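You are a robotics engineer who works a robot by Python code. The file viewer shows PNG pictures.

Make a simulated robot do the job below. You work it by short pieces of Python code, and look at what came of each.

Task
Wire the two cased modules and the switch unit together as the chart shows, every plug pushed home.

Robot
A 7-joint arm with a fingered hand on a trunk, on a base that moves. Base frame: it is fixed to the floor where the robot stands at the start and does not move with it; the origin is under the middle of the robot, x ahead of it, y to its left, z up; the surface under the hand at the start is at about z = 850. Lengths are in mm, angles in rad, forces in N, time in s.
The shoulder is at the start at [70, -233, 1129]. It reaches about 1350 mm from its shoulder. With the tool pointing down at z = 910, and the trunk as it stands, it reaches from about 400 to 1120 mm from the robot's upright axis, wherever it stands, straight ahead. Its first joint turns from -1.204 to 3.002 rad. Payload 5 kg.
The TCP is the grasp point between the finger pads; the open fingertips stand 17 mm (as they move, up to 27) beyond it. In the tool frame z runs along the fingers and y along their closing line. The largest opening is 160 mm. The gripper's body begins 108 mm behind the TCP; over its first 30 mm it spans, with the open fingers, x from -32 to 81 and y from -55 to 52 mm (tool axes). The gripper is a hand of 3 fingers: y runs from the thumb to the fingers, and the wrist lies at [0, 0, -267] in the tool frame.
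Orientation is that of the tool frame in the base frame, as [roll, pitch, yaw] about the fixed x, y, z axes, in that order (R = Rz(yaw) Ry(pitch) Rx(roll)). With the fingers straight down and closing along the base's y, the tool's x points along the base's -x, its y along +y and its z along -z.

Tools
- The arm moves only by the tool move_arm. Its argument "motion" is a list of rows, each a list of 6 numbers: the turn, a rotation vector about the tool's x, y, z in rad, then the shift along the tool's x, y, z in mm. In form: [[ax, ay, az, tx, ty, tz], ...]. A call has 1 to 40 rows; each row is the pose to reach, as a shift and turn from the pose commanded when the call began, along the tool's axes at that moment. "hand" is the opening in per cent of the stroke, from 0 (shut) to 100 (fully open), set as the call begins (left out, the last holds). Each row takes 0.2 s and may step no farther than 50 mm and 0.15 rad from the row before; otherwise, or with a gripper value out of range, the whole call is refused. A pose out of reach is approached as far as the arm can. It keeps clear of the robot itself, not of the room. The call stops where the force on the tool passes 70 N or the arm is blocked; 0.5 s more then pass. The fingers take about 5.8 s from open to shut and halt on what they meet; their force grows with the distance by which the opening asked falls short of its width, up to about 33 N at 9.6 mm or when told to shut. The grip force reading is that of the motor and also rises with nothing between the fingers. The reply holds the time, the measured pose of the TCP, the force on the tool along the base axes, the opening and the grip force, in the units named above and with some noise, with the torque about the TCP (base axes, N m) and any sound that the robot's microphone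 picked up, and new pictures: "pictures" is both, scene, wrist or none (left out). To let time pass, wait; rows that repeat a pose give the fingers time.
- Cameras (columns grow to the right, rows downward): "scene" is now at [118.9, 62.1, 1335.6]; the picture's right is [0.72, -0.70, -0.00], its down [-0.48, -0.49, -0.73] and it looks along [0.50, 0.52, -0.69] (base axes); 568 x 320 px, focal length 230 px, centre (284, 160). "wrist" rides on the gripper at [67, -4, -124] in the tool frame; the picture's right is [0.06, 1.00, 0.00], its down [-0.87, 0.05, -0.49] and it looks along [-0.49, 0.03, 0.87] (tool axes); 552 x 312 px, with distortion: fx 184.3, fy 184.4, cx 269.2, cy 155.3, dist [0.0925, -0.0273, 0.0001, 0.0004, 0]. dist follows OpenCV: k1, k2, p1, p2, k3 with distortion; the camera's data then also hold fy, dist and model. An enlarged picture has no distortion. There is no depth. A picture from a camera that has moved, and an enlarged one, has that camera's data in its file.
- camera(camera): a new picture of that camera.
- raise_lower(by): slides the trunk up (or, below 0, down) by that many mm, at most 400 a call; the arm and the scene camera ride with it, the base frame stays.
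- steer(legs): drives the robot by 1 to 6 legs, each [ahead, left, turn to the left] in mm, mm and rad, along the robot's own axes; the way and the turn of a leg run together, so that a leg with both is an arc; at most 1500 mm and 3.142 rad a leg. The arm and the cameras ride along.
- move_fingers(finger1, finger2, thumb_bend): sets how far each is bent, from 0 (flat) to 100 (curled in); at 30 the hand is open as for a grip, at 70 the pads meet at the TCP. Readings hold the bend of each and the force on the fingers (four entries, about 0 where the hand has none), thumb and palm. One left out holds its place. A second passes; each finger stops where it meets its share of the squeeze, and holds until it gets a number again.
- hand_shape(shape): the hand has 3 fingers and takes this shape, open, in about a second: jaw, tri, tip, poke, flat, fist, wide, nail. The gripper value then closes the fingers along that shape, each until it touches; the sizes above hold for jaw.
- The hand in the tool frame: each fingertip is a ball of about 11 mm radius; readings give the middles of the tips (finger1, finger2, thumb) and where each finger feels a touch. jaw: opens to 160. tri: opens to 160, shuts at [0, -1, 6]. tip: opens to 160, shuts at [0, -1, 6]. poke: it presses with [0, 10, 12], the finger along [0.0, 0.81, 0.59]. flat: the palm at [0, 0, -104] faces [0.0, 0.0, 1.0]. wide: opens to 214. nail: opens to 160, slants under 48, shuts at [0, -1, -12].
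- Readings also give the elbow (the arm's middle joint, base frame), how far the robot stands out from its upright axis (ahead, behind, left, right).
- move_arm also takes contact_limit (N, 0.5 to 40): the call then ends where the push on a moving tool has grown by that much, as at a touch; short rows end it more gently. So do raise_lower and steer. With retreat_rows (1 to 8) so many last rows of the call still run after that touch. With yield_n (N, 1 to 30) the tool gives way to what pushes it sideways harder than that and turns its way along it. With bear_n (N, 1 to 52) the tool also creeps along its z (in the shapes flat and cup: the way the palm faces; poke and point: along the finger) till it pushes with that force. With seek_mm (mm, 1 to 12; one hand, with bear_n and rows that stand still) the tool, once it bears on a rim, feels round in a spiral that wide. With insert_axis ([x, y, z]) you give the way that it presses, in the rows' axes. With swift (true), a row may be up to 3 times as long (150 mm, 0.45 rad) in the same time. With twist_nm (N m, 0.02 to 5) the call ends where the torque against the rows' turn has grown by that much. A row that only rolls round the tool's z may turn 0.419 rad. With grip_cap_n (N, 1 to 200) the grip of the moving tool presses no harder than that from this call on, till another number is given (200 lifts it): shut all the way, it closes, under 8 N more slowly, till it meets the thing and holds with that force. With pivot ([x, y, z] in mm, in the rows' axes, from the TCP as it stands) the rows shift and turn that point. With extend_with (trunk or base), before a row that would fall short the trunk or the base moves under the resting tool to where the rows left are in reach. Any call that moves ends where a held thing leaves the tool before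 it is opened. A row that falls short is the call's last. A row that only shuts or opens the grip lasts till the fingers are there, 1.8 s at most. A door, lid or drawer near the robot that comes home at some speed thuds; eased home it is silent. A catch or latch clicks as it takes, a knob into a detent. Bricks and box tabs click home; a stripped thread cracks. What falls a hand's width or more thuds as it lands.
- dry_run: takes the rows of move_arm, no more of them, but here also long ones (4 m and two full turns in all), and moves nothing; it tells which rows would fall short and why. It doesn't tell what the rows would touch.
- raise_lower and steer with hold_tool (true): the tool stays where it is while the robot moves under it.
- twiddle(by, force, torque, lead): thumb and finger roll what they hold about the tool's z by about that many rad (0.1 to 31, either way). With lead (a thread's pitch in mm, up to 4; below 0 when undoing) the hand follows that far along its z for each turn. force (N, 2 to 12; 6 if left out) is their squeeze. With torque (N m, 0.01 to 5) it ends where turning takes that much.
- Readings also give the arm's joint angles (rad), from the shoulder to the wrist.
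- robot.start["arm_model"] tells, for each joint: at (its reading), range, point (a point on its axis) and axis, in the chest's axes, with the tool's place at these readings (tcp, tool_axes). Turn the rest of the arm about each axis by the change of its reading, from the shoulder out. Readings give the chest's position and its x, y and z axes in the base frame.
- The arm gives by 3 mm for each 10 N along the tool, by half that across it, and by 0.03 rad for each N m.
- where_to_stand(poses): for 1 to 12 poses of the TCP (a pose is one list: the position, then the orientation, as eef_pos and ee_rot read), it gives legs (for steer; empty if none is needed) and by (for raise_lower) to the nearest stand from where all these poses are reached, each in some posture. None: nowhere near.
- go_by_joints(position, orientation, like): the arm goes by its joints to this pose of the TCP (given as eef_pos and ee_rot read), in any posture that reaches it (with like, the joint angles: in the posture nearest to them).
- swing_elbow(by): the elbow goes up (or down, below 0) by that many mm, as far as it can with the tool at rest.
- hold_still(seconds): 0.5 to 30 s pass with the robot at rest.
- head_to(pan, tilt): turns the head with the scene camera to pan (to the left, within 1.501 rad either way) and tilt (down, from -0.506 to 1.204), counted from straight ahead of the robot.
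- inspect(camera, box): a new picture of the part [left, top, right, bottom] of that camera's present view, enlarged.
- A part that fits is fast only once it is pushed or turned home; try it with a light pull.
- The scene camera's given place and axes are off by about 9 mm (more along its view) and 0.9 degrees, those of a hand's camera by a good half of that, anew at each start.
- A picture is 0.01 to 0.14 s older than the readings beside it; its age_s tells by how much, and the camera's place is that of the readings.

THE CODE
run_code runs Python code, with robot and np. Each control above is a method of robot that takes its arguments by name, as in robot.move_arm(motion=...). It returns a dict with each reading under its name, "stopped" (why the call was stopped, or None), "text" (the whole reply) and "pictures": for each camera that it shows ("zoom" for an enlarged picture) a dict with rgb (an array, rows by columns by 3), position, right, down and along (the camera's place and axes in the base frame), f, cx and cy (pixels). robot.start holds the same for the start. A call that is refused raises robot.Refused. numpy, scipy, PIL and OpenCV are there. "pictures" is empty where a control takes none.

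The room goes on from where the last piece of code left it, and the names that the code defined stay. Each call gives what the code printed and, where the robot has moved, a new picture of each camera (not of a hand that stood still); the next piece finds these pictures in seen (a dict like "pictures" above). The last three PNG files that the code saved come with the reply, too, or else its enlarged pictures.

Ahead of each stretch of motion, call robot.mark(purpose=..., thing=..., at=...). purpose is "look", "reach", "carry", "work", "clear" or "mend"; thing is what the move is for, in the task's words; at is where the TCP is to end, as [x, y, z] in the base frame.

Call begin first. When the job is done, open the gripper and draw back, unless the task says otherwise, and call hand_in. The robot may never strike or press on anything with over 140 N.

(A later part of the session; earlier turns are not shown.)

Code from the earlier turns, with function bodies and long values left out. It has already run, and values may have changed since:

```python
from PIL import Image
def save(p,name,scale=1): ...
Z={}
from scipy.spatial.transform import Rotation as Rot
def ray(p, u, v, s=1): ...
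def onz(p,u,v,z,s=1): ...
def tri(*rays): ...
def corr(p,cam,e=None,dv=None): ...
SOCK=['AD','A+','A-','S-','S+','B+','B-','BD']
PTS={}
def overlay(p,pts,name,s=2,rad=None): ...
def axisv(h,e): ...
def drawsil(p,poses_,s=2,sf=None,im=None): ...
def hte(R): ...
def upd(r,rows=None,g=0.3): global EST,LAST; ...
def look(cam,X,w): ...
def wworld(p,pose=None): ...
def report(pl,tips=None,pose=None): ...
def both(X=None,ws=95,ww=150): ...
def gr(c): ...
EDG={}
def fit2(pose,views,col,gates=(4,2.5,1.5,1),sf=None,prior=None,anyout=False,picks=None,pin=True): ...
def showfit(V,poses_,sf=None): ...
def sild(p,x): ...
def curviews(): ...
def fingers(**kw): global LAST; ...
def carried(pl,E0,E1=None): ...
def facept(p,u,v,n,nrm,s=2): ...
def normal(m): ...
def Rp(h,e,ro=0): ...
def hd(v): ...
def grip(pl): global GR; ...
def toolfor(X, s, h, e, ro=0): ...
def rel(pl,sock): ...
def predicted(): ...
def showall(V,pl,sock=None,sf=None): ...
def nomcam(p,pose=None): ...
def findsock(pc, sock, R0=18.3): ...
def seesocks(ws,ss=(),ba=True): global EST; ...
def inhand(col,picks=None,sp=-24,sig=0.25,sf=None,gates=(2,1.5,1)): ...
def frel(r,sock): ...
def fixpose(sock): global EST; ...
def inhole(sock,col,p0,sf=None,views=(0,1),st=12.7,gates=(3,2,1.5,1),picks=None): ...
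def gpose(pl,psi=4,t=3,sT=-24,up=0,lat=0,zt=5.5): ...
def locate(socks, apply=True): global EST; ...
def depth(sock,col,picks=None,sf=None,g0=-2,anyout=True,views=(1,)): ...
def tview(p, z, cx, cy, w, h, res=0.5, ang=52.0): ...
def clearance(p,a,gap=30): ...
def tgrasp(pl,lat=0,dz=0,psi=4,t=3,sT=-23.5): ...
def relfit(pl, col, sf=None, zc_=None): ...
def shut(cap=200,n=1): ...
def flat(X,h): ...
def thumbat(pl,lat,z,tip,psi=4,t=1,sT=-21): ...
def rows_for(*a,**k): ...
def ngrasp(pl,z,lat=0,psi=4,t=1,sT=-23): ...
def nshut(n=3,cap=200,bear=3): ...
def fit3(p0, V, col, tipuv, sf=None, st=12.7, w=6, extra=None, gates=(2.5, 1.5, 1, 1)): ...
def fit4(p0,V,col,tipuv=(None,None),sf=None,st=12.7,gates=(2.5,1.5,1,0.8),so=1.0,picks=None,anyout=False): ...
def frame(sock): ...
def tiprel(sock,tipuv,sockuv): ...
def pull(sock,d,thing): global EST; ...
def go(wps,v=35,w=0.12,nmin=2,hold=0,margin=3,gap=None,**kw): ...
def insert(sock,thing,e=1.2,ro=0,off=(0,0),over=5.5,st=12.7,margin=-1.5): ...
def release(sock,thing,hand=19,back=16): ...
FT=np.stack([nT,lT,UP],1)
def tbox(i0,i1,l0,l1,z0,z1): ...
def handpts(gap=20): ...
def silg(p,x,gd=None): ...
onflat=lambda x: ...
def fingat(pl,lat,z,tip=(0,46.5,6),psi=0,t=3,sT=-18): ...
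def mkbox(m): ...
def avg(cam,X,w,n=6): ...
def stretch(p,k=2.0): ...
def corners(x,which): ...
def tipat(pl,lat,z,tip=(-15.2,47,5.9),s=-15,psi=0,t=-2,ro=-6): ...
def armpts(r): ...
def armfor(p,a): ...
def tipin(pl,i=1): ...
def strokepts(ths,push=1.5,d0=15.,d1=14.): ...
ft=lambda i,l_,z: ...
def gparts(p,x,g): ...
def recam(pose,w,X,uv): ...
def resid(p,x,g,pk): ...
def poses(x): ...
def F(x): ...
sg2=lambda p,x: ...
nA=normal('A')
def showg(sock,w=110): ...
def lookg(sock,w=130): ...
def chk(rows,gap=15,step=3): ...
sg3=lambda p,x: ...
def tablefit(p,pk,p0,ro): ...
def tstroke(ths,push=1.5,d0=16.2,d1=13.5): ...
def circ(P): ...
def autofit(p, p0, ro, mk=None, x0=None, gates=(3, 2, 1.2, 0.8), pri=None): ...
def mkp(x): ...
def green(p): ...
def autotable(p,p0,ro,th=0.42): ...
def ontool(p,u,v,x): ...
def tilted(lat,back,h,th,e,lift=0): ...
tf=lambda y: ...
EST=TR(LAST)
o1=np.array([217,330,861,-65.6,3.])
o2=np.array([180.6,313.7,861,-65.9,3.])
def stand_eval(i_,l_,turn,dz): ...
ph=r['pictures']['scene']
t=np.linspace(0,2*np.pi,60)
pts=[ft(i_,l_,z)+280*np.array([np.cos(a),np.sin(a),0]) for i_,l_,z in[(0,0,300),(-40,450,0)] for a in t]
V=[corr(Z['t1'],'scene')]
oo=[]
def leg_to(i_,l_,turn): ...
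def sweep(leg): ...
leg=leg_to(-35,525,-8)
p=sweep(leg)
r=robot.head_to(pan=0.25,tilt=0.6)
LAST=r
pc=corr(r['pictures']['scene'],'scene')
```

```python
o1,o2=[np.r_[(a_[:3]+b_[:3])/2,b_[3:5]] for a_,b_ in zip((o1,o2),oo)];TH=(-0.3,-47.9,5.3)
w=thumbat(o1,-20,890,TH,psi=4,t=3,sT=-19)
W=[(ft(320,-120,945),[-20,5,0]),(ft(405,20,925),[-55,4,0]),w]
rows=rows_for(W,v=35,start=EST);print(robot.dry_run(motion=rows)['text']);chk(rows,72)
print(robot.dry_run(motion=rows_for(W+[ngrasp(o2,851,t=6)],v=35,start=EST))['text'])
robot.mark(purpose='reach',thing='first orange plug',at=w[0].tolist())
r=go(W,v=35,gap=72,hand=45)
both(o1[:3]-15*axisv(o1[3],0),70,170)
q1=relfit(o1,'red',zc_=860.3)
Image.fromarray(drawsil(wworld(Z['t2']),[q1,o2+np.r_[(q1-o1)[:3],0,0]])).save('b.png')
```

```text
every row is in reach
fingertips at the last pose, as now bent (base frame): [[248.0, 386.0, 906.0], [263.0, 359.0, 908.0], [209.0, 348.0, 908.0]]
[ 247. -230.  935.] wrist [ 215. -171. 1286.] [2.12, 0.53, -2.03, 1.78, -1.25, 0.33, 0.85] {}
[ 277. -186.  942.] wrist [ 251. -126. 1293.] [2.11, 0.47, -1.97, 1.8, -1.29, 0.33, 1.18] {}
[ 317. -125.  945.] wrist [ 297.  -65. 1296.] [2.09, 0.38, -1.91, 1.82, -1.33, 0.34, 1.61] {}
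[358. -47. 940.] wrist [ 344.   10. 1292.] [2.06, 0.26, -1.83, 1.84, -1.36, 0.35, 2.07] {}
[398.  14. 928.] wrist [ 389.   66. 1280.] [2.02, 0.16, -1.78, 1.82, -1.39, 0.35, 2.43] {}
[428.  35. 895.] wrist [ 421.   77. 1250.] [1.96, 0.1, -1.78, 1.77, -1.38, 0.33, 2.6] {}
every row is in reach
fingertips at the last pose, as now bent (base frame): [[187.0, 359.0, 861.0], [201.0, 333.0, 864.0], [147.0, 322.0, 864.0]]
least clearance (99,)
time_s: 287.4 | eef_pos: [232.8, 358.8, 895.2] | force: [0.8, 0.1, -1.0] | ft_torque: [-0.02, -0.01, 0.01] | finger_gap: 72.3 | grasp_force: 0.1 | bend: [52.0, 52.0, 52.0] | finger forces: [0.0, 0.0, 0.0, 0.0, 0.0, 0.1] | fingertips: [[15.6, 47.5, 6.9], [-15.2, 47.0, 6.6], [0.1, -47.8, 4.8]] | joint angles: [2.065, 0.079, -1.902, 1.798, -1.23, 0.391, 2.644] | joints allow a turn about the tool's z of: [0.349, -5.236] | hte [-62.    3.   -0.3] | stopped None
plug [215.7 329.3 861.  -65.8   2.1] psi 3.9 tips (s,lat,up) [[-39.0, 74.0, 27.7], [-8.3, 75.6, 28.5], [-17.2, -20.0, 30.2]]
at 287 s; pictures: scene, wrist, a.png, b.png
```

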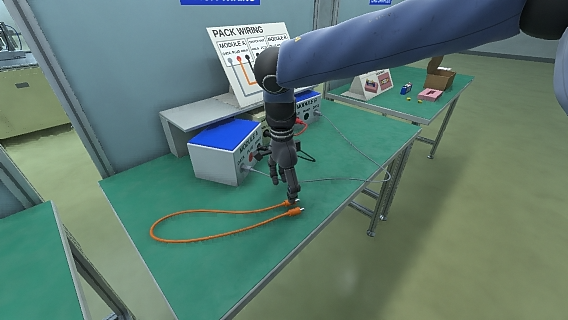

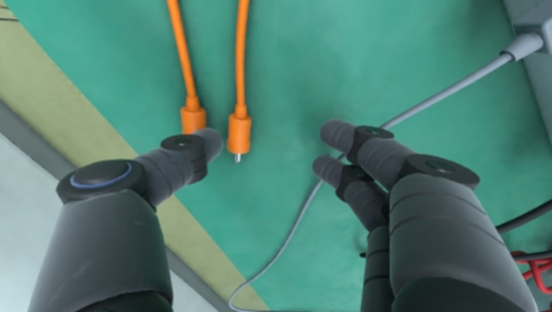

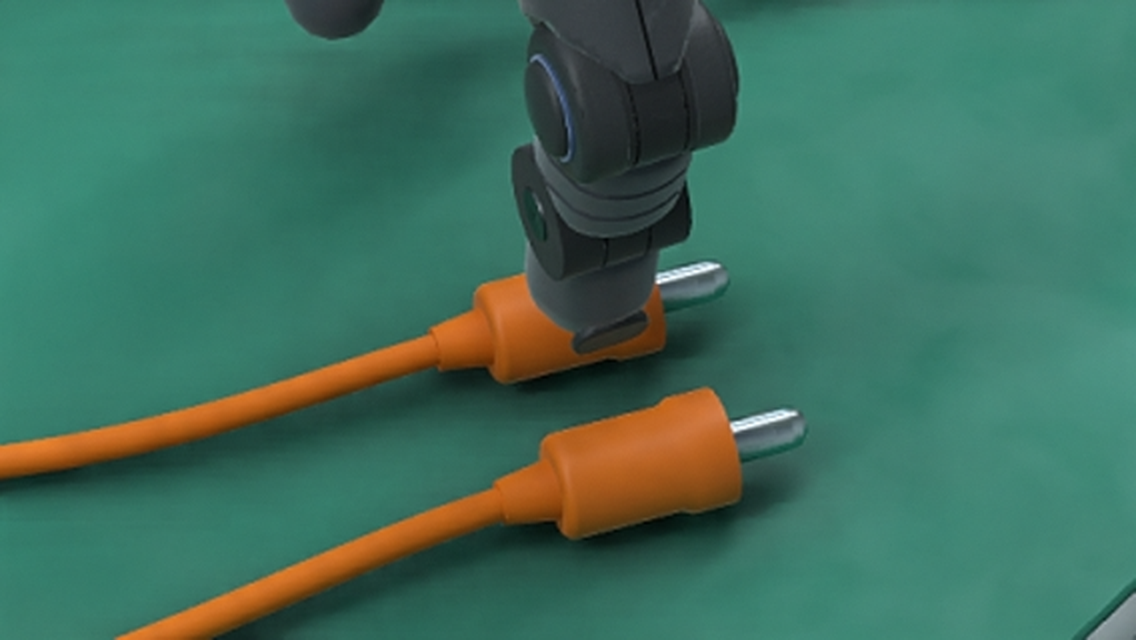

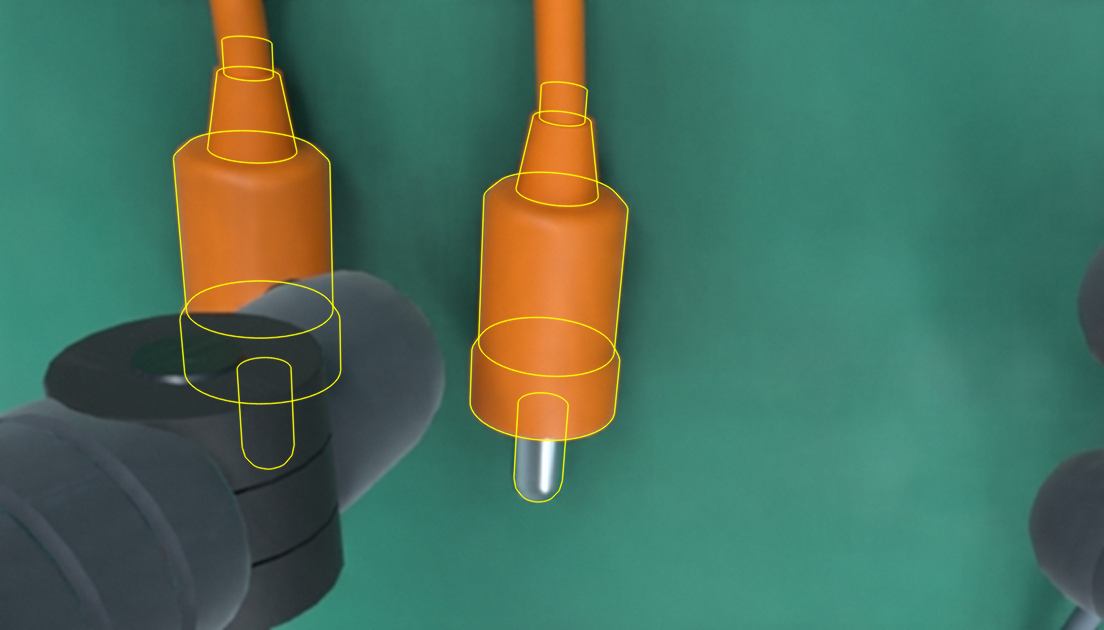

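```python
o2=o2+np.r_[(q1-o1)[:3],0,0];o1=q1.copy();M=Rp(o1[3],0)
pwf=wworld(robot.camera(camera='wrist')['pictures']['wrist'])
sc=np.array([(505,340),(530,348),(560,358),(590,361),(620,360),(660,357),(700,357)],float)
from scipy.interpolate import interp1d
S_=interp1d(np.arange(len(sc)),sc,axis=0)(np.linspace(0,len(sc)-1,120))
for uv in[(500,60),(460,84),(420,107),(390,124),(345,153),(315,190),(285,243)]:
    c=[tri(ray(pwf,*uv),ray(pc,*s_,2)) for s_ in S_];b=min(c,key=lambda t:t[1][0]);print(uv,((b[0]-o1[:3])@M).round(),b[1],'| on table',((onz(pwf,*uv,852)-o1[:3])@M).round())
print('AD plug end',(PTS['AD']-42*normal('A')-o1[:3])@M)
```

```text
(500, 60) [-95. 128.  49.] [0.1, 0.1] | on table [-98. 189.  -9.]
(460, 84) [-83. 120.  46.] [0.1, 0.1] | on table [-79. 172.  -9.]
(420, 107) [-69. 108.  44.] [0.1, 0.1] | on table [-58. 152.  -9.]
(390, 124) [-57.  97.  45.] [0.3, 0.3] | on table [-40. 135.  -9.]
(345, 153) [-26.  86.  31.] [0.2, 0.2] | on table [ -5. 107.  -9.]
(315, 190) [31. 82. 11.] [0.1, 0.1] | on table [48. 91. -9.]
(285, 243) [143.  72.  -3.] [0.2, 0.2] | on table [152.  74.  -9.]
AD plug end [-97.7 137.6  44.4]
at 287 s; pictures: none, as the robot has not moved
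```

```python
k_=dict(psi=4,t=2,sT=-18)
W=[thumbat(o1,-19,876,TH,**k_),thumbat(o1,-14,866,TH,**k_),thumbat(o1,10,865.5,TH,psi=8,t=2,sT=-18)]
robot.mark(purpose='work',thing='slide the first orange plug clear of the second',at=W[-1][0].tolist())
r=go(W,v=6,gap=72,contact_limit=5)
d=axisv(o1[3],0);l=np.array([-d[1],d[0],0]);g0=o1+np.r_[32*l,6,0]
both(o1[:3]-15*d+10*l,70,230)
def ofit(p,g0,z=860.3):
    q,e=fit2(g0,[p],'red',pin=False,gates=(6,3,1.5,1),prior=lambda x:np.repeat([(x[2]-16*np.sin(np.radians(x[4]))-z)/0.7,(x[4]-2)/2],60));report(q);return q
q1=ofit(wworld(Z['t2']),g0);q2=ofit(corr(Z['t1'],'scene'),o2)
Image.fromarray(drawsil(wworld(Z['t2']),[q1,q2])).save('b.png');Image.fromarray(drawsil(corr(Z['t1'],'scene'),[q1,q2])).save('a.png')
print((q2[:3]-20*axisv(q2[3],0)-q1[:3])@Rp(q1[3],0))
```

```text
least clearance (99,)
time_s: 290.3 | eef_pos: [258.1, 375.6, 869.8] | force: [-0.9, -0.7, 0.8] | ft_torque: [-0.01, 0.06, -0.01] | finger_gap: 72.4 | grasp_force: 0.1 | bend: [52.0, 52.0, 52.0] | finger forces: [0.0, 0.1, 0.1, 0.0, 0.2, 0.1] | fingertips: [[14.3, 45.4, 6.0], [-15.2, 47.0, 6.6], [0.1, -47.8, 4.8]] | joint angles: [2.033, 0.047, -1.936, 1.721, -1.196, 0.391, 2.538] | joints allow a turn about the tool's z of: [0.524, -4.538] | hte [-58.1   1.7  -0.3] | stopped None
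plug [245.8 343.2 860.9 -57.4   2.1] psi -0.6 tips (s,lat,up) [[-34.4, 73.2, 4.0], [-4.9, 74.5, 3.2], [-21.1, -20.2, 5.6]]
plug [181.2 312.  860.9 -66.    2. ] psi 8.1 tips (s,lat,up) [[-47.3, 138.8, 4.4], [-18.3, 144.5, 3.8], [-20.1, 48.5, 5.6]]
[-28.4 -68.2  -0.1]
at 290 s; pictures: scene, wrist, b.png, a.png
```

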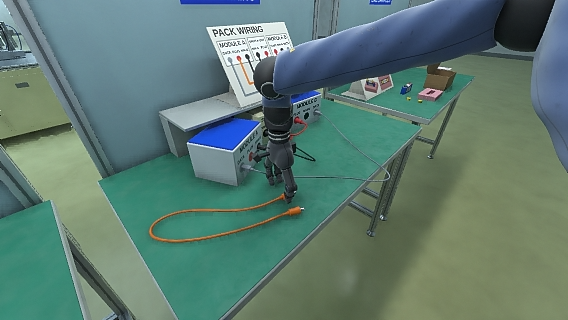

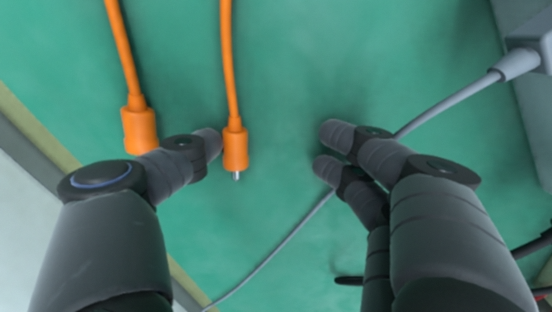

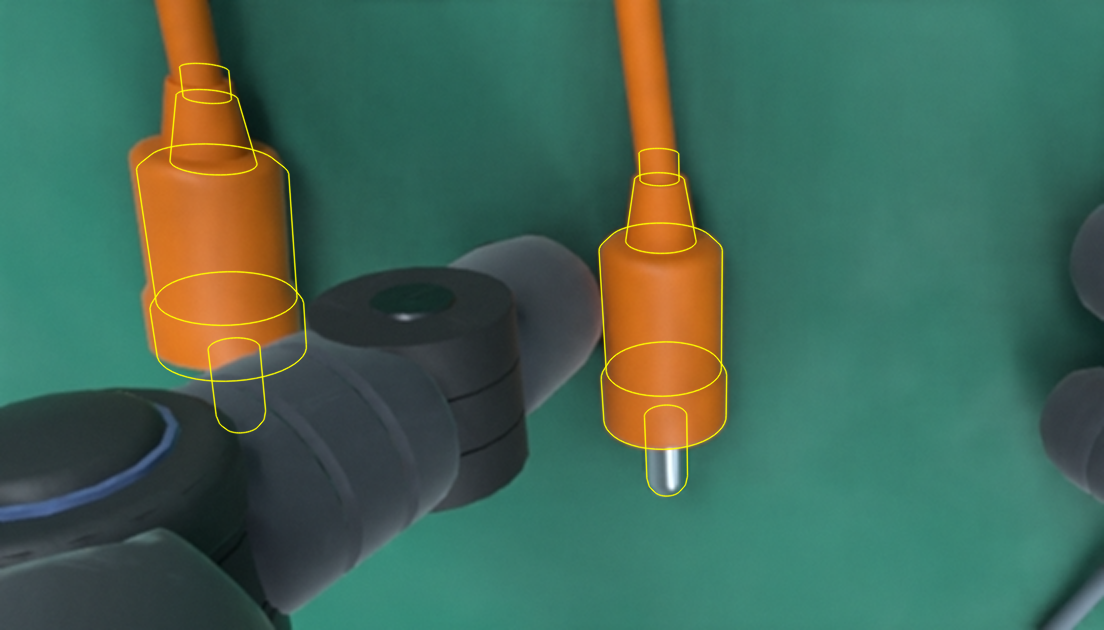

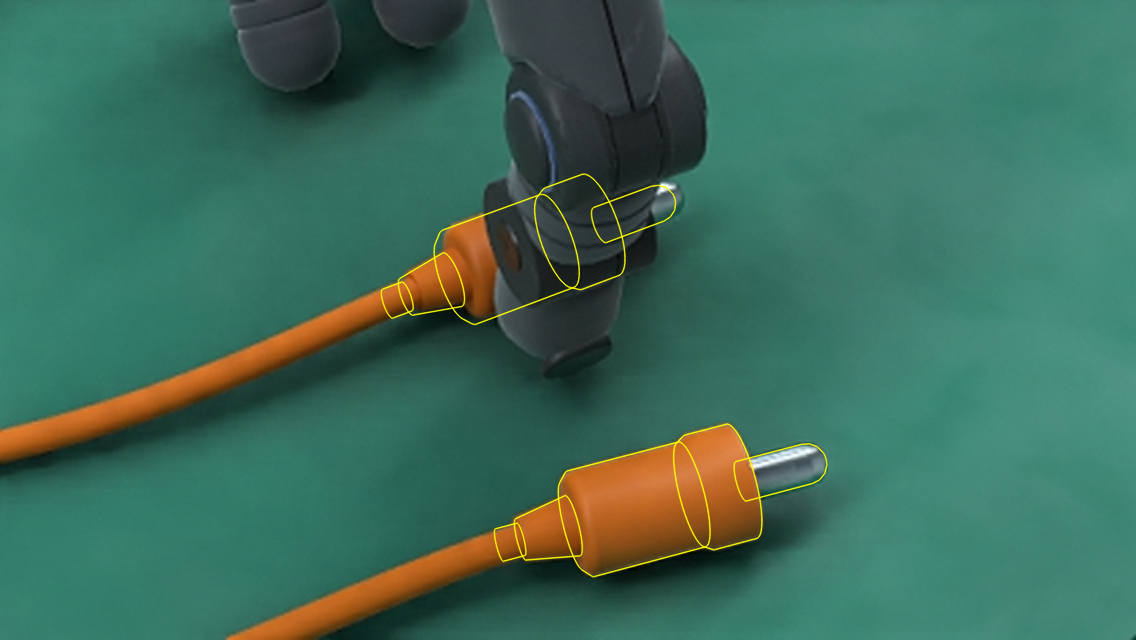

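```python
o1,o2=q1.copy(),q2.copy()
w=ngrasp(o1,870,t=6,lat=1,sT=-23.5)
robot.mark(purpose='reach',thing='first orange plug',at=ngrasp(o1,850.5,t=6,sT=-23.5)[0].tolist())
r=go([w],v=6,hand=18)
both(o1[:3]-15*axisv(o1[3],0),70,200)
q1=ofit(wworld(Z['t2']),o1);Image.fromarray(drawsil(wworld(Z['t2']),[q1])).save('b.png');print((o2[:3]-20*axisv(o2[3],0)-q1[:3])@Rp(q1[3],0))
```

```text
least clearance (99,)
time_s: 292.2 | eef_pos: [235.8, 363.6, 870.3] | force: [-0.9, -0.1, 0.3] | ft_torque: [0.01, 0.0, 0.01] | finger_gap: 27.5 | grasp_force: 0.1 | bend: [68.0, 68.0, 53.0] | finger forces: [0.0, 0.0, 0.0, 0.0, 0.0, 0.0] | fingertips: [[15.4, 24.8, -10.8], [-15.3, 24.4, -11.1], [0.3, -26.2, -13.9]] | joint angles: [2.063, 0.035, -1.941, 1.798, -1.22, 0.347, 2.519] | joints allow a turn about the tool's z of: [0.524, -4.538] | hte [-53.2   6.   -0.5] | stopped None
plug [245.6 342.  860.9 -57.4   2.1] psi 4.1 tips (s,lat,up) [[-41.5, 26.3, 19.7], [-11.0, 28.1, 22.0], [-23.1, -23.5, 24.0]]
[-29.2 -67.3  -0.1]
at 292 s; pictures: scene, wrist, a.png, b.png
```

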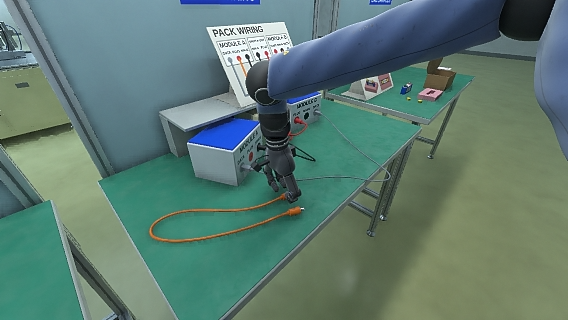

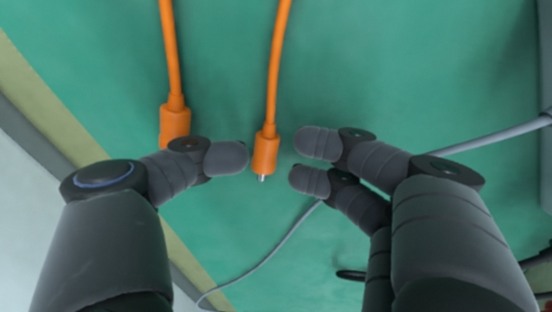

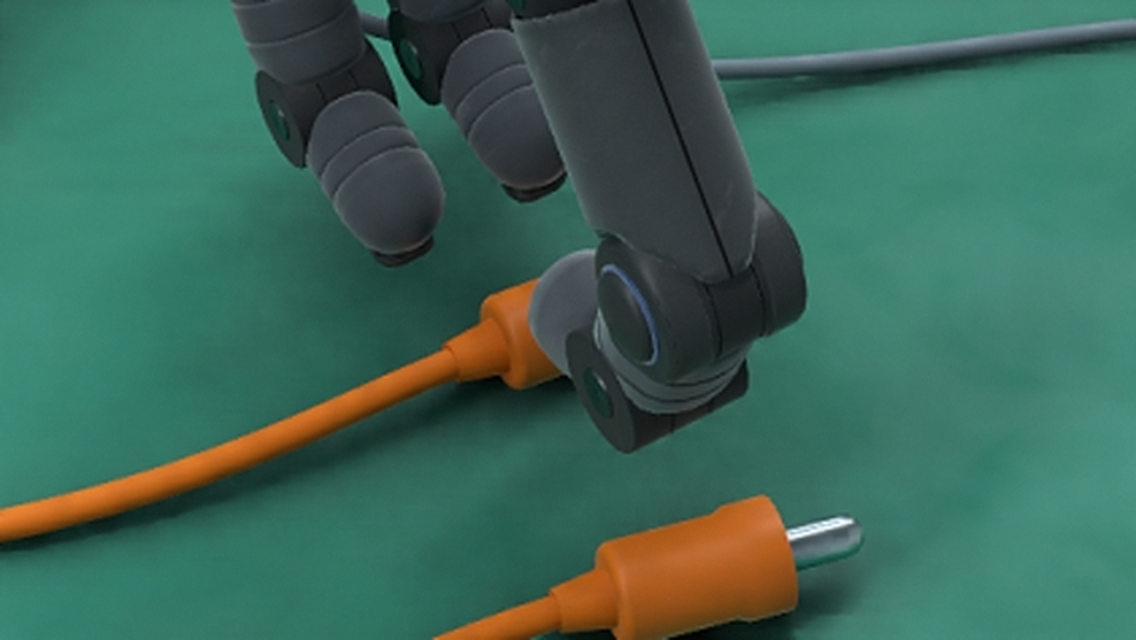

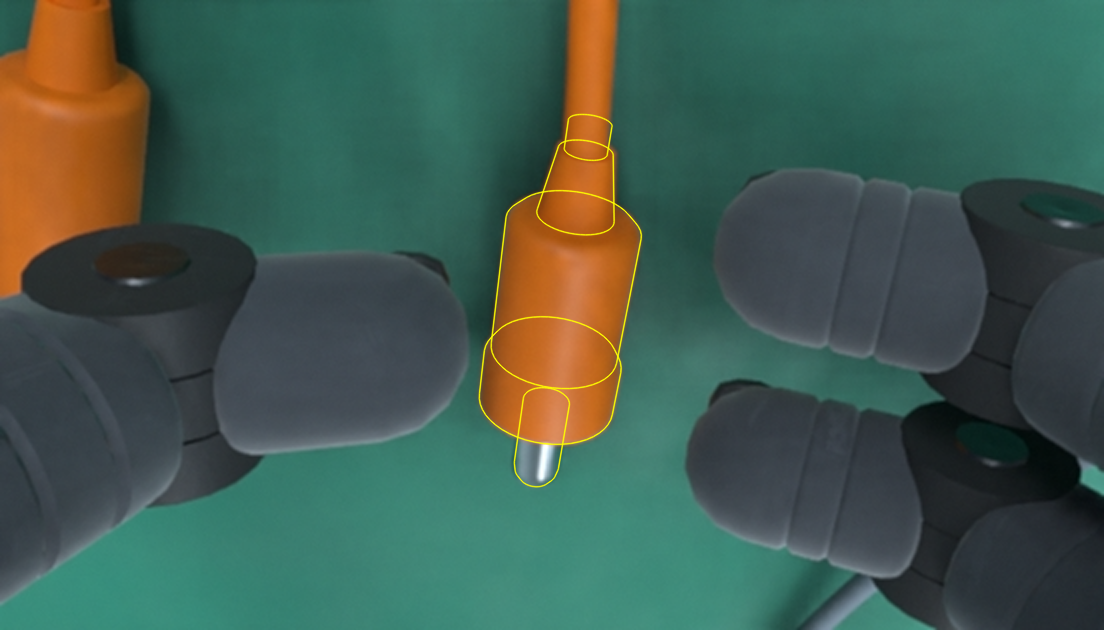

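```python
o1=q1.copy()
r=go([ngrasp(o1,850.5,t=6,lat=0.7,sT=-23.5)],v=6,contact_limit=5)
assert EST[0][2]<853
r=nshut(n=1,bear=4)
both(EST[0]+EST[1]@[-8,0,-10],70,170)
```

```text
least clearance (99,)
time_s: 294.5 | eef_pos: [233.5, 363.3, 849.7] | force: [1.0, -0.2, 1.1] | ft_torque: [0.06, -0.03, 0.01] | finger_gap: 28.1 | grasp_force: 0.1 | bend: [69.0, 68.0, 53.0] | finger forces: [2.0, 0.0, 0.1, 0.0, 0.1, 0.0] | fingertips: [[14.7, 23.9, -12.1], [-15.3, 24.4, -11.1], [0.3, -26.2, -13.9]] | touch: [[20.8, 16.0, -1.4], -, -] | joint angles: [2.044, 0.031, -1.962, 1.805, -1.199, 0.323, 2.527] | joints allow a turn about the tool's z of: [0.524, -4.538] | hte [-53.2   5.8  -0.5] | stopped None
time_s: 296.5 | eef_pos: [234.3, 362.3, 849.4] | force: [0.3, 0.4, 4.6] | ft_torque: [-0.03, 0.0, 0.03] | finger_gap: 10.2 | grasp_force: 32.9 | bend: [74.0, 73.0, 58.0] | finger forces: [12.0, 17.3, 0.0, 0.1, 29.7, 0.1] | fingertips: [[14.3, 12.7, -12.7], [-14.9, 16.1, -12.0], [0.2, -18.0, -14.0]] | touch: [[14.8, 5.1, -12.7], [-14.6, 8.1, -11.6], [-0.9, -9.4, -11.4]] | joint angles: [2.042, 0.031, -1.962, 1.805, -1.199, 0.319, 2.529] | joints allow a turn about the tool's z of: [0.524, -4.538] | hte [-53.2   6.   -0.5] | stopped None
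at 297 s; pictures: scene, wrist, a.png, b.png
```

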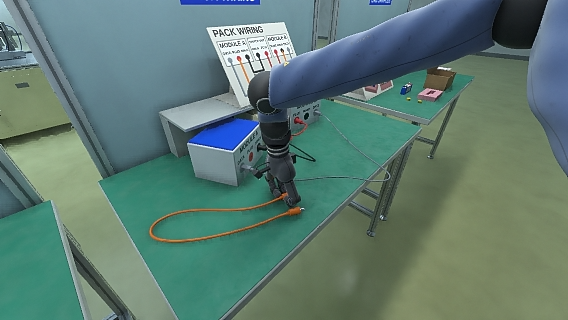

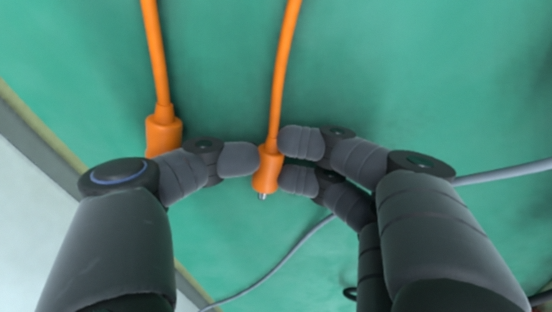

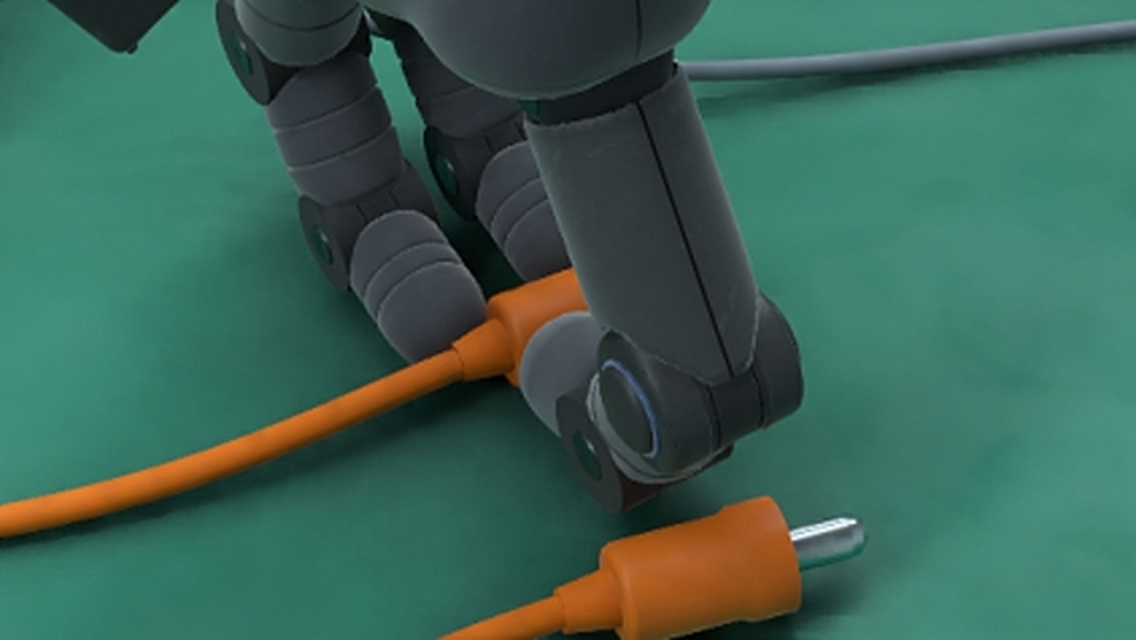

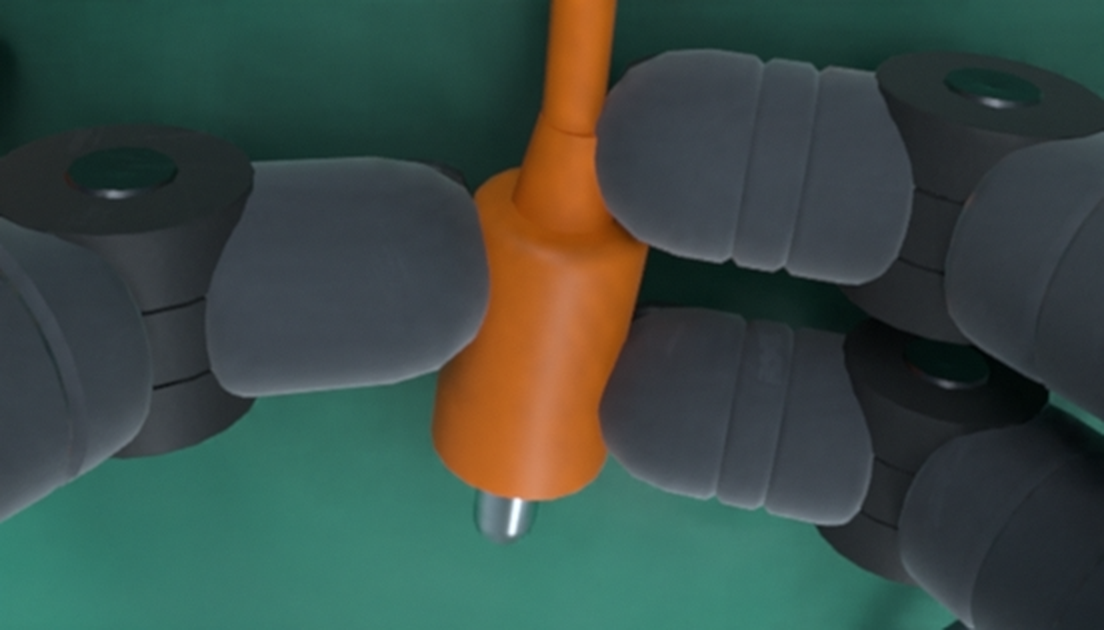

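```python
V=curviews();pl=fit4(np.r_[EST[0]+EST[1]@[-24,-3,-10],-58.5,1.5],V,'red',[None,(504,514)],so=2.0);grip(pl);print(GR[0])
end=toolfor(PTS['A+']-22*nA,12.7,hd(nA),1.2);c=EST[0]@FT;a=hte(EST[1]);print(c,end,end[0]@FT)
W=[(ft(c[0]-2,c[1]+2,885),a+[2,0,0]),(ft(450,25,940),[-22,6,0]),(ft(490,-15,945),[30,6,0])]
chk(rows_for(W+[(ft(530,-42,920),[72,6,0]),end],v=22,start=EST))
robot.mark(purpose='carry',thing='orange plug to PLUS of module A',at=end[0].tolist())
r=go(W,v=22,w=0.14)
save(robot.camera(camera='scene')['pictures']['scene'],'a.png',2)
```

```text
scene offset [ 0.1 -1.1  0.2] 0.05
plug [246.4 342.5 861.6 -57.9   2.2] psi 4.7 tips (s,lat,up) [[-39.7, 11.8, 0.4], [-10.9, 17.6, 1.6], [-23.3, -17.6, 2.8]]
[-24.2  -2.3  -9.7]
[430.1  33.9 849.4] (array([366.2, 444.8, 893.4]), array([82.9,  4.9, -0.5])) [575.7 -20.7 893.4]
[428.  36. 880.] wrist [ 420.   98. 1231.] [2.08, 0.04, -1.94, 1.81, -1.21, 0.36, 2.5] {}
[433.  34. 913.] wrist [ 417.  100. 1262.] [2.13, 0.05, -1.93, 1.81, -1.21, 0.39, 2.34] {}
[449.  26. 939.] wrist [ 416.   93. 1286.] [2.18, 0.05, -1.95, 1.79, -1.15, 0.42, 2.0] {}
[462.  14. 943.] wrist [ 418.   77. 1289.] [2.19, 0.05, -1.99, 1.76, -1.09, 0.43, 1.67] {}
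[477.  -2. 945.] wrist [ 422.   55. 1289.] [2.21, 0.05, -2.03, 1.72, -1.02, 0.46, 1.32] {}
[492. -17. 945.] wrist [ 430.   32. 1288.] [2.22, 0.04, -2.09, 1.68, -0.94, 0.51, 0.97] {}
[509. -32. 937.] wrist [ 442.    9. 1278.] [2.23, 0.01, -2.16, 1.62, -0.85, 0.57, 0.62] {}
[525. -41. 924.] wrist [ 457.   -7. 1263.] [2.22, -0.03, -2.22, 1.56, -0.77, 0.62, 0.35] {}
[548. -36. 909.] wrist [ 480.   -4. 1247.] [2.21, -0.09, -2.26, 1.51, -0.72, 0.66, 0.21] {}
[576. -21. 893.] wrist [ 510.   12. 1230.] [2.2, -0.16, -2.28, 1.45, -0.69, 0.69, 0.15] {'A': 35.6}
least clearance (99,)
time_s: 301.9 | eef_pos: [309.6, 379.7, 942.9] | force: [0.2, -0.3, -1.3] | ft_torque: [0.04, 0.01, 0.0] | finger_gap: 9.7 | grasp_force: 32.9 | bend: [74.0, 72.0, 58.0] | finger forces: [11.5, 16.0, 0.1, 0.0, 28.1, 0.0] | fingertips: [[14.3, 12.7, -12.7], [-14.9, 16.1, -12.0], [0.2, -18.0, -14.0]] | touch: [[14.9, 4.9, -12.1], [-14.6, 7.3, -11.1], [0.1, -9.9, -10.9]] | joint angles: [2.215, 0.042, -2.07, 1.688, -0.962, 0.49, 1.019] | joints allow a turn about the tool's z of: [2.094, -4.363] | hte [29.9  6.4  0. ] | stopped None
at 302 s; pictures: scene, wrist, b.png, a.png
```

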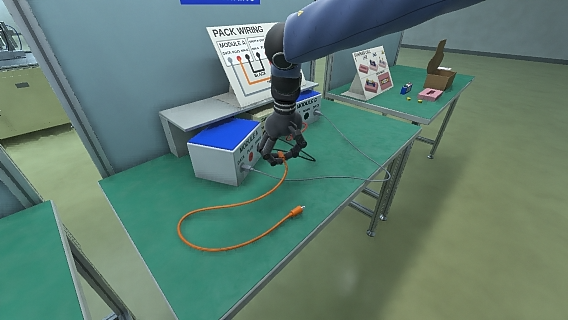

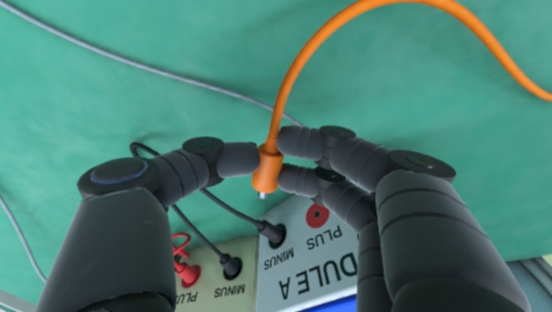

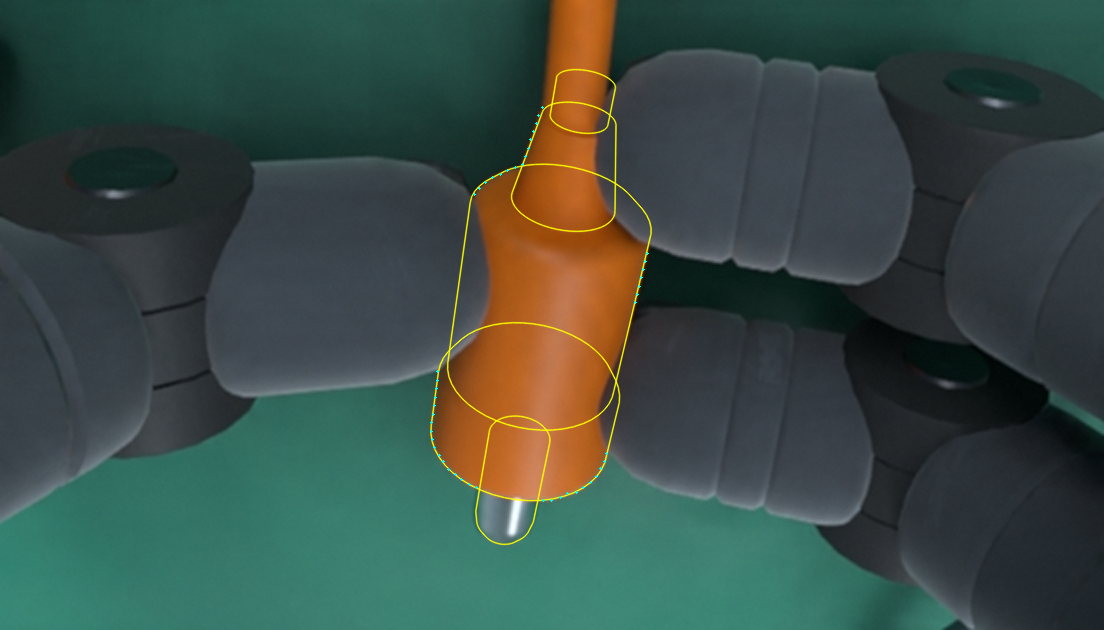

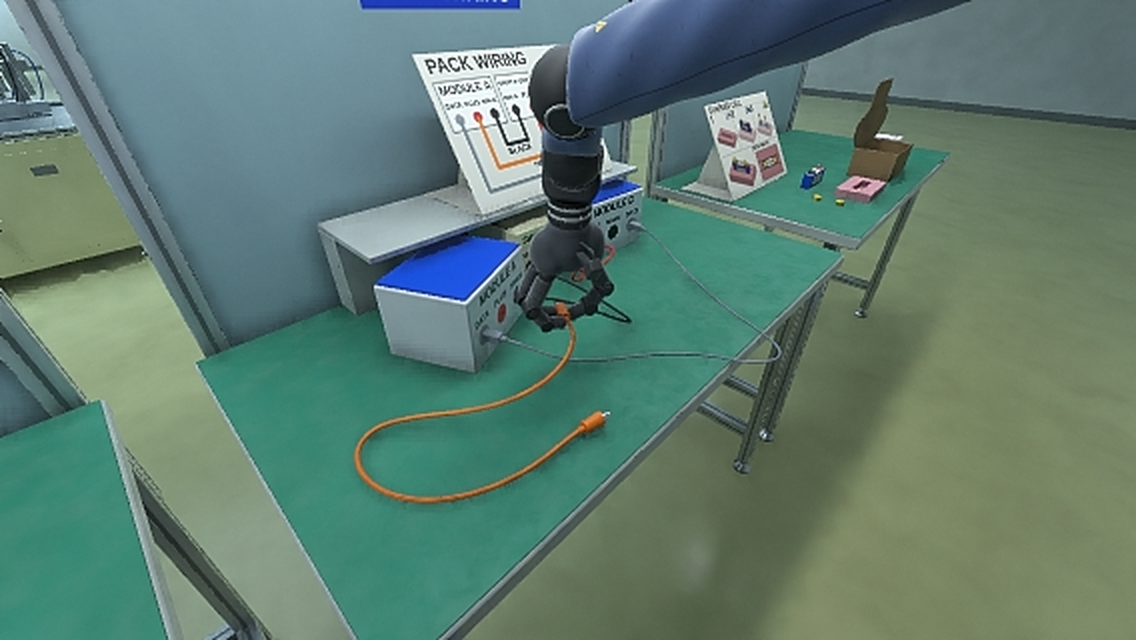

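```python
r=go([(ft(528,-42,922),[72,6,0]),end],v=18,w=0.13)
locate(['A+']);rel(predicted(),'A+')
both(EST[0]+EST[1]@[-22,0,-10],60,190);V=curviews();showall(V,predicted(),'A+')
```

```text
least clearance (35.6, 'A', 12, [-15.0, 18.0, -12.0])
time_s: 305.0 | eef_pos: [365.9, 444.1, 894.6] | force: [0.4, 0.8, -0.1] | ft_torque: [0.02, 0.02, -0.02] | finger_gap: 9.7 | grasp_force: 33.1 | bend: [74.0, 72.0, 58.0] | finger forces: [11.6, 15.9, 0.1, 0.1, 28.2, 0.1] | fingertips: [[14.3, 12.7, -12.7], [-14.9, 16.1, -12.0], [0.2, -18.0, -14.0]] | touch: [[15.3, 4.8, -12.3], [-14.2, 7.9, -11.0], [-0.9, -10.1, -11.6]] | joint angles: [2.164, -0.133, -2.211, 1.445, -0.799, 0.646, 0.099] | joints allow a turn about the tool's z of: [3.142, -1.745] | hte [82.6  5.2 -0.7] | stopped None
   A+ [ 1.1 -1.3] 18.14 86
tool minus reading [ 1.   0.2  0.4  0.2  0.1 -0.5] cost 0.6
tip centre (in,left,up) [-22.4  -1.    1.8] collar [-35.1  -1.    1.5] yaw -0.3 elev 1.5
at 305 s; pictures: scene, wrist, a.png, b.png
```

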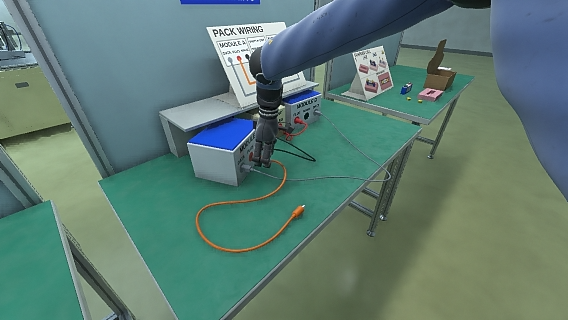

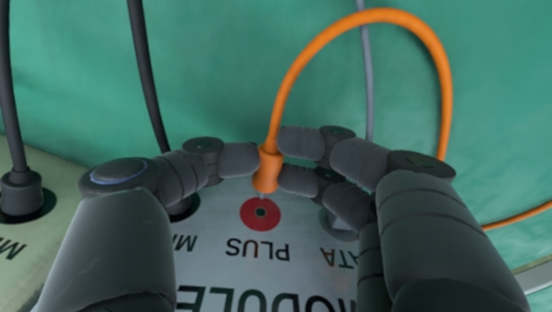

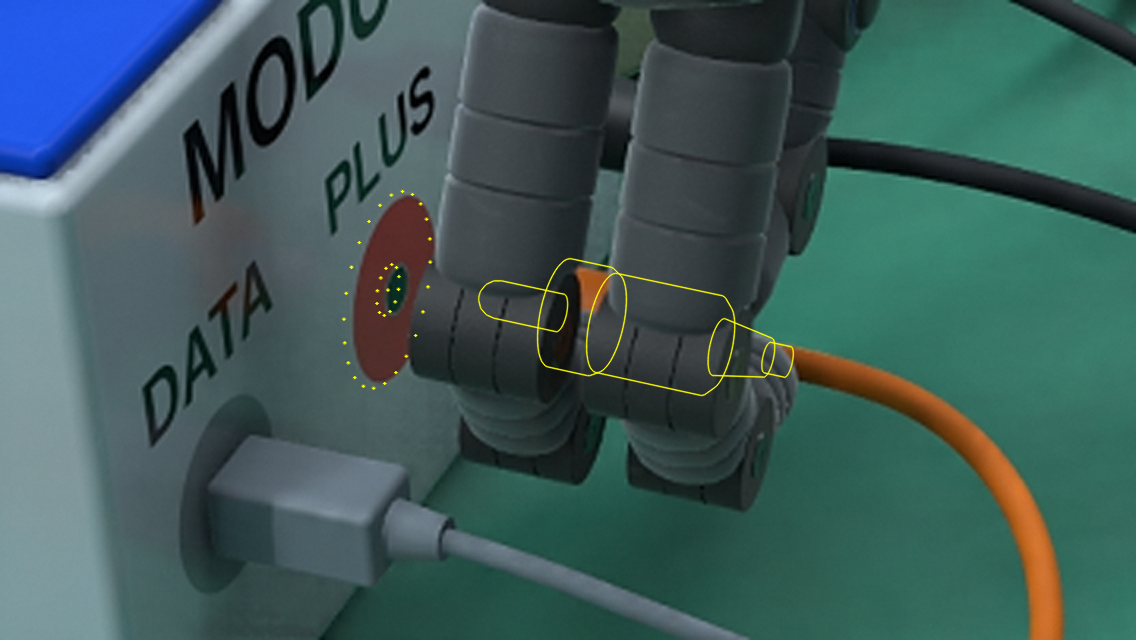

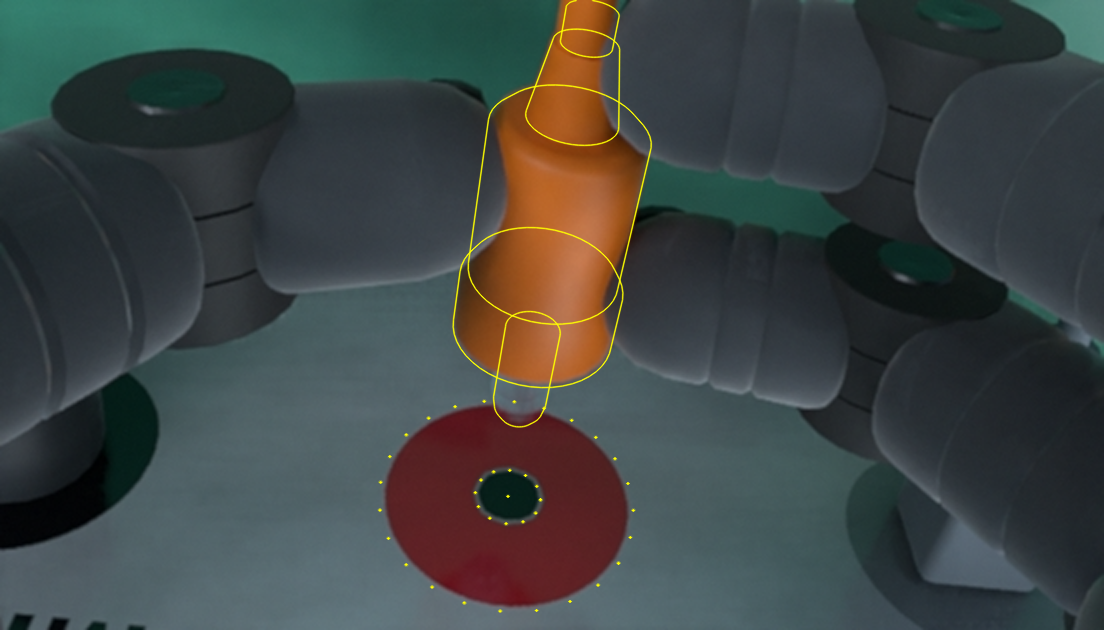

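```python
Z['t2']=stretch(avg('wrist',EST[0]+EST[1]@[-12,-1,-10],135,4),1.5);pw=wworld(Z['t2']);p0=predicted()
def refit(pw,p0):
    q,e=fit2(p0[:5],[pw],'red',pin=False,gates=(1.5,1,0.7),anyout=False,prior=lambda x:np.repeat(np.r_[(x[:3]-20*axisv(*x[3:5])-p0[:3]+20*axisv(*p0[3:5]))/1.5,(x[3:5]-p0[3:5])/3],10));print(q-p0[:5],e,len(EDG[0]));return np.r_[q,p0[5]]
q=refit(pw,p0);rel(q,'A+');showfit([pw],[q[:5]]);save(pw,'b.png',2)
```

```text
[-0.  -0.1 -0.8  0.  -0.9] 0.05 49
tip centre (in,left,up) [-22.5  -1.    0.8] collar [-35.2  -1.    0.7] yaw -0.3 elev 0.6
at 305 s; pictures: a.png, b.png
```

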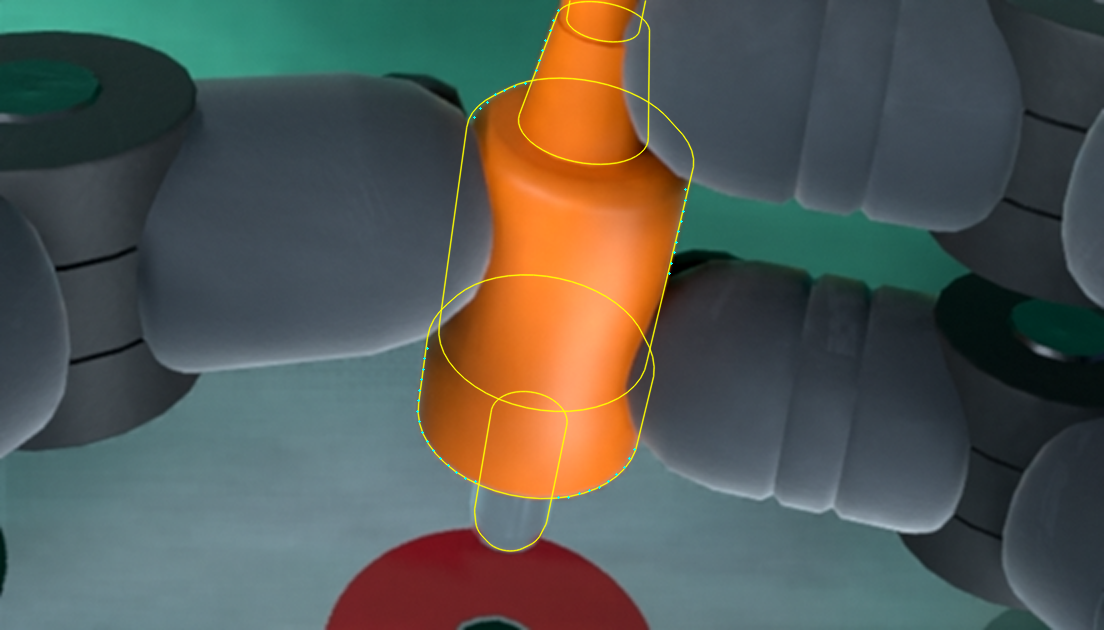

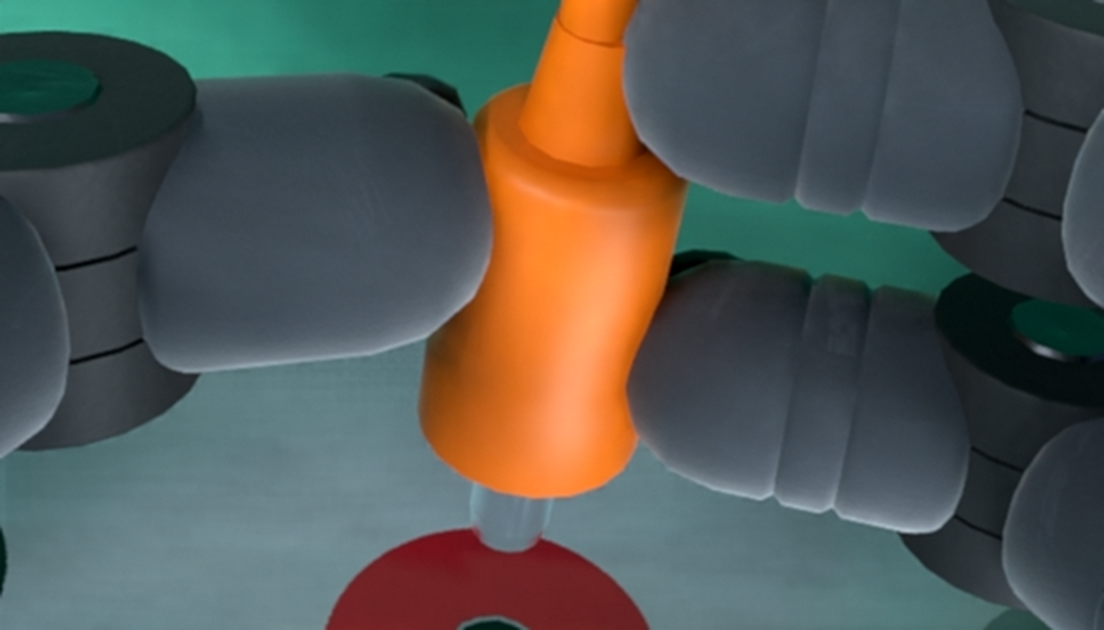

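```python
grip(q)
r=insert('A+','orange plug in PLUS of module A',e=1.2,off=(0,0),over=5.5,st=12.7)
lookg('A+',170)
```

```text
at home {'A': (np.float64(0.9), [-15.0, 18.0, -12.0])}
least clearance (8.6, 'A', 11, [-15.0, 18.0, -12.0])
time_s: 307.8 | eef_pos: [371.4, 470.7, 892.8] | force: [-1.0, -5.6, 3.3] | ft_torque: [0.14, -0.07, -0.02] | finger_gap: 9.6 | grasp_force: 32.5 | bend: [74.0, 73.0, 58.0] | finger forces: [11.0, 17.2, 0.1, 0.0, 29.9, 0.1] | fingertips: [[14.3, 12.7, -12.7], [-14.9, 16.1, -12.0], [0.2, -18.0, -14.0]] | touch: [[14.6, 5.5, -10.5], [-15.1, 8.3, -10.9], [-0.7, -10.0, -12.5]] | joint angles: [2.147, -0.164, -2.199, 1.4, -0.801, 0.656, 0.099] | joints allow a turn about the tool's z of: [3.142, -1.571] | hte [83.1  6.  -0.5] | stopped None
force (in,left,up) [-5.7 -0.2  3.3] torque x1000 [ -39.9 -151.3  -20. ]
least clearance (-4.6, 'A', 6, [-15.0, 18.0, -12.0])
!! off by [-1.  -5.6  0. ]
time_s: 309.5 | eef_pos: [373.4, 478.8, 894.0] | force: [-4.5, -18.0, 5.6] | ft_torque: [0.23, -0.09, 0.01] | finger_gap: 10.1 | grasp_force: 33.0 | bend: [74.0, 72.0, 58.0] | finger forces: [12.7, 18.9, 0.0, 0.1, 30.9, 0.0] | fingertips: [[14.3, 12.7, -12.7], [-14.9, 16.1, -12.0], [0.2, -18.0, -14.0]] | touch: [[15.3, 5.1, -11.8], [-14.6, 9.1, -11.4], [-0.3, -9.6, -12.0]] | joint angles: [2.142, -0.18, -2.197, 1.377, -0.806, 0.665, 0.098] | joints allow a turn about the tool's z of: [3.142, -1.396] | heard: snap | hte [82.9  6.1 -0.5] | stopped None
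force (in,left,up) [-18.5   0.7   5.6] torque x1000 [ -41.1 -243.5   10. ]
at 310 s; pictures: scene, wrist, b.png
```

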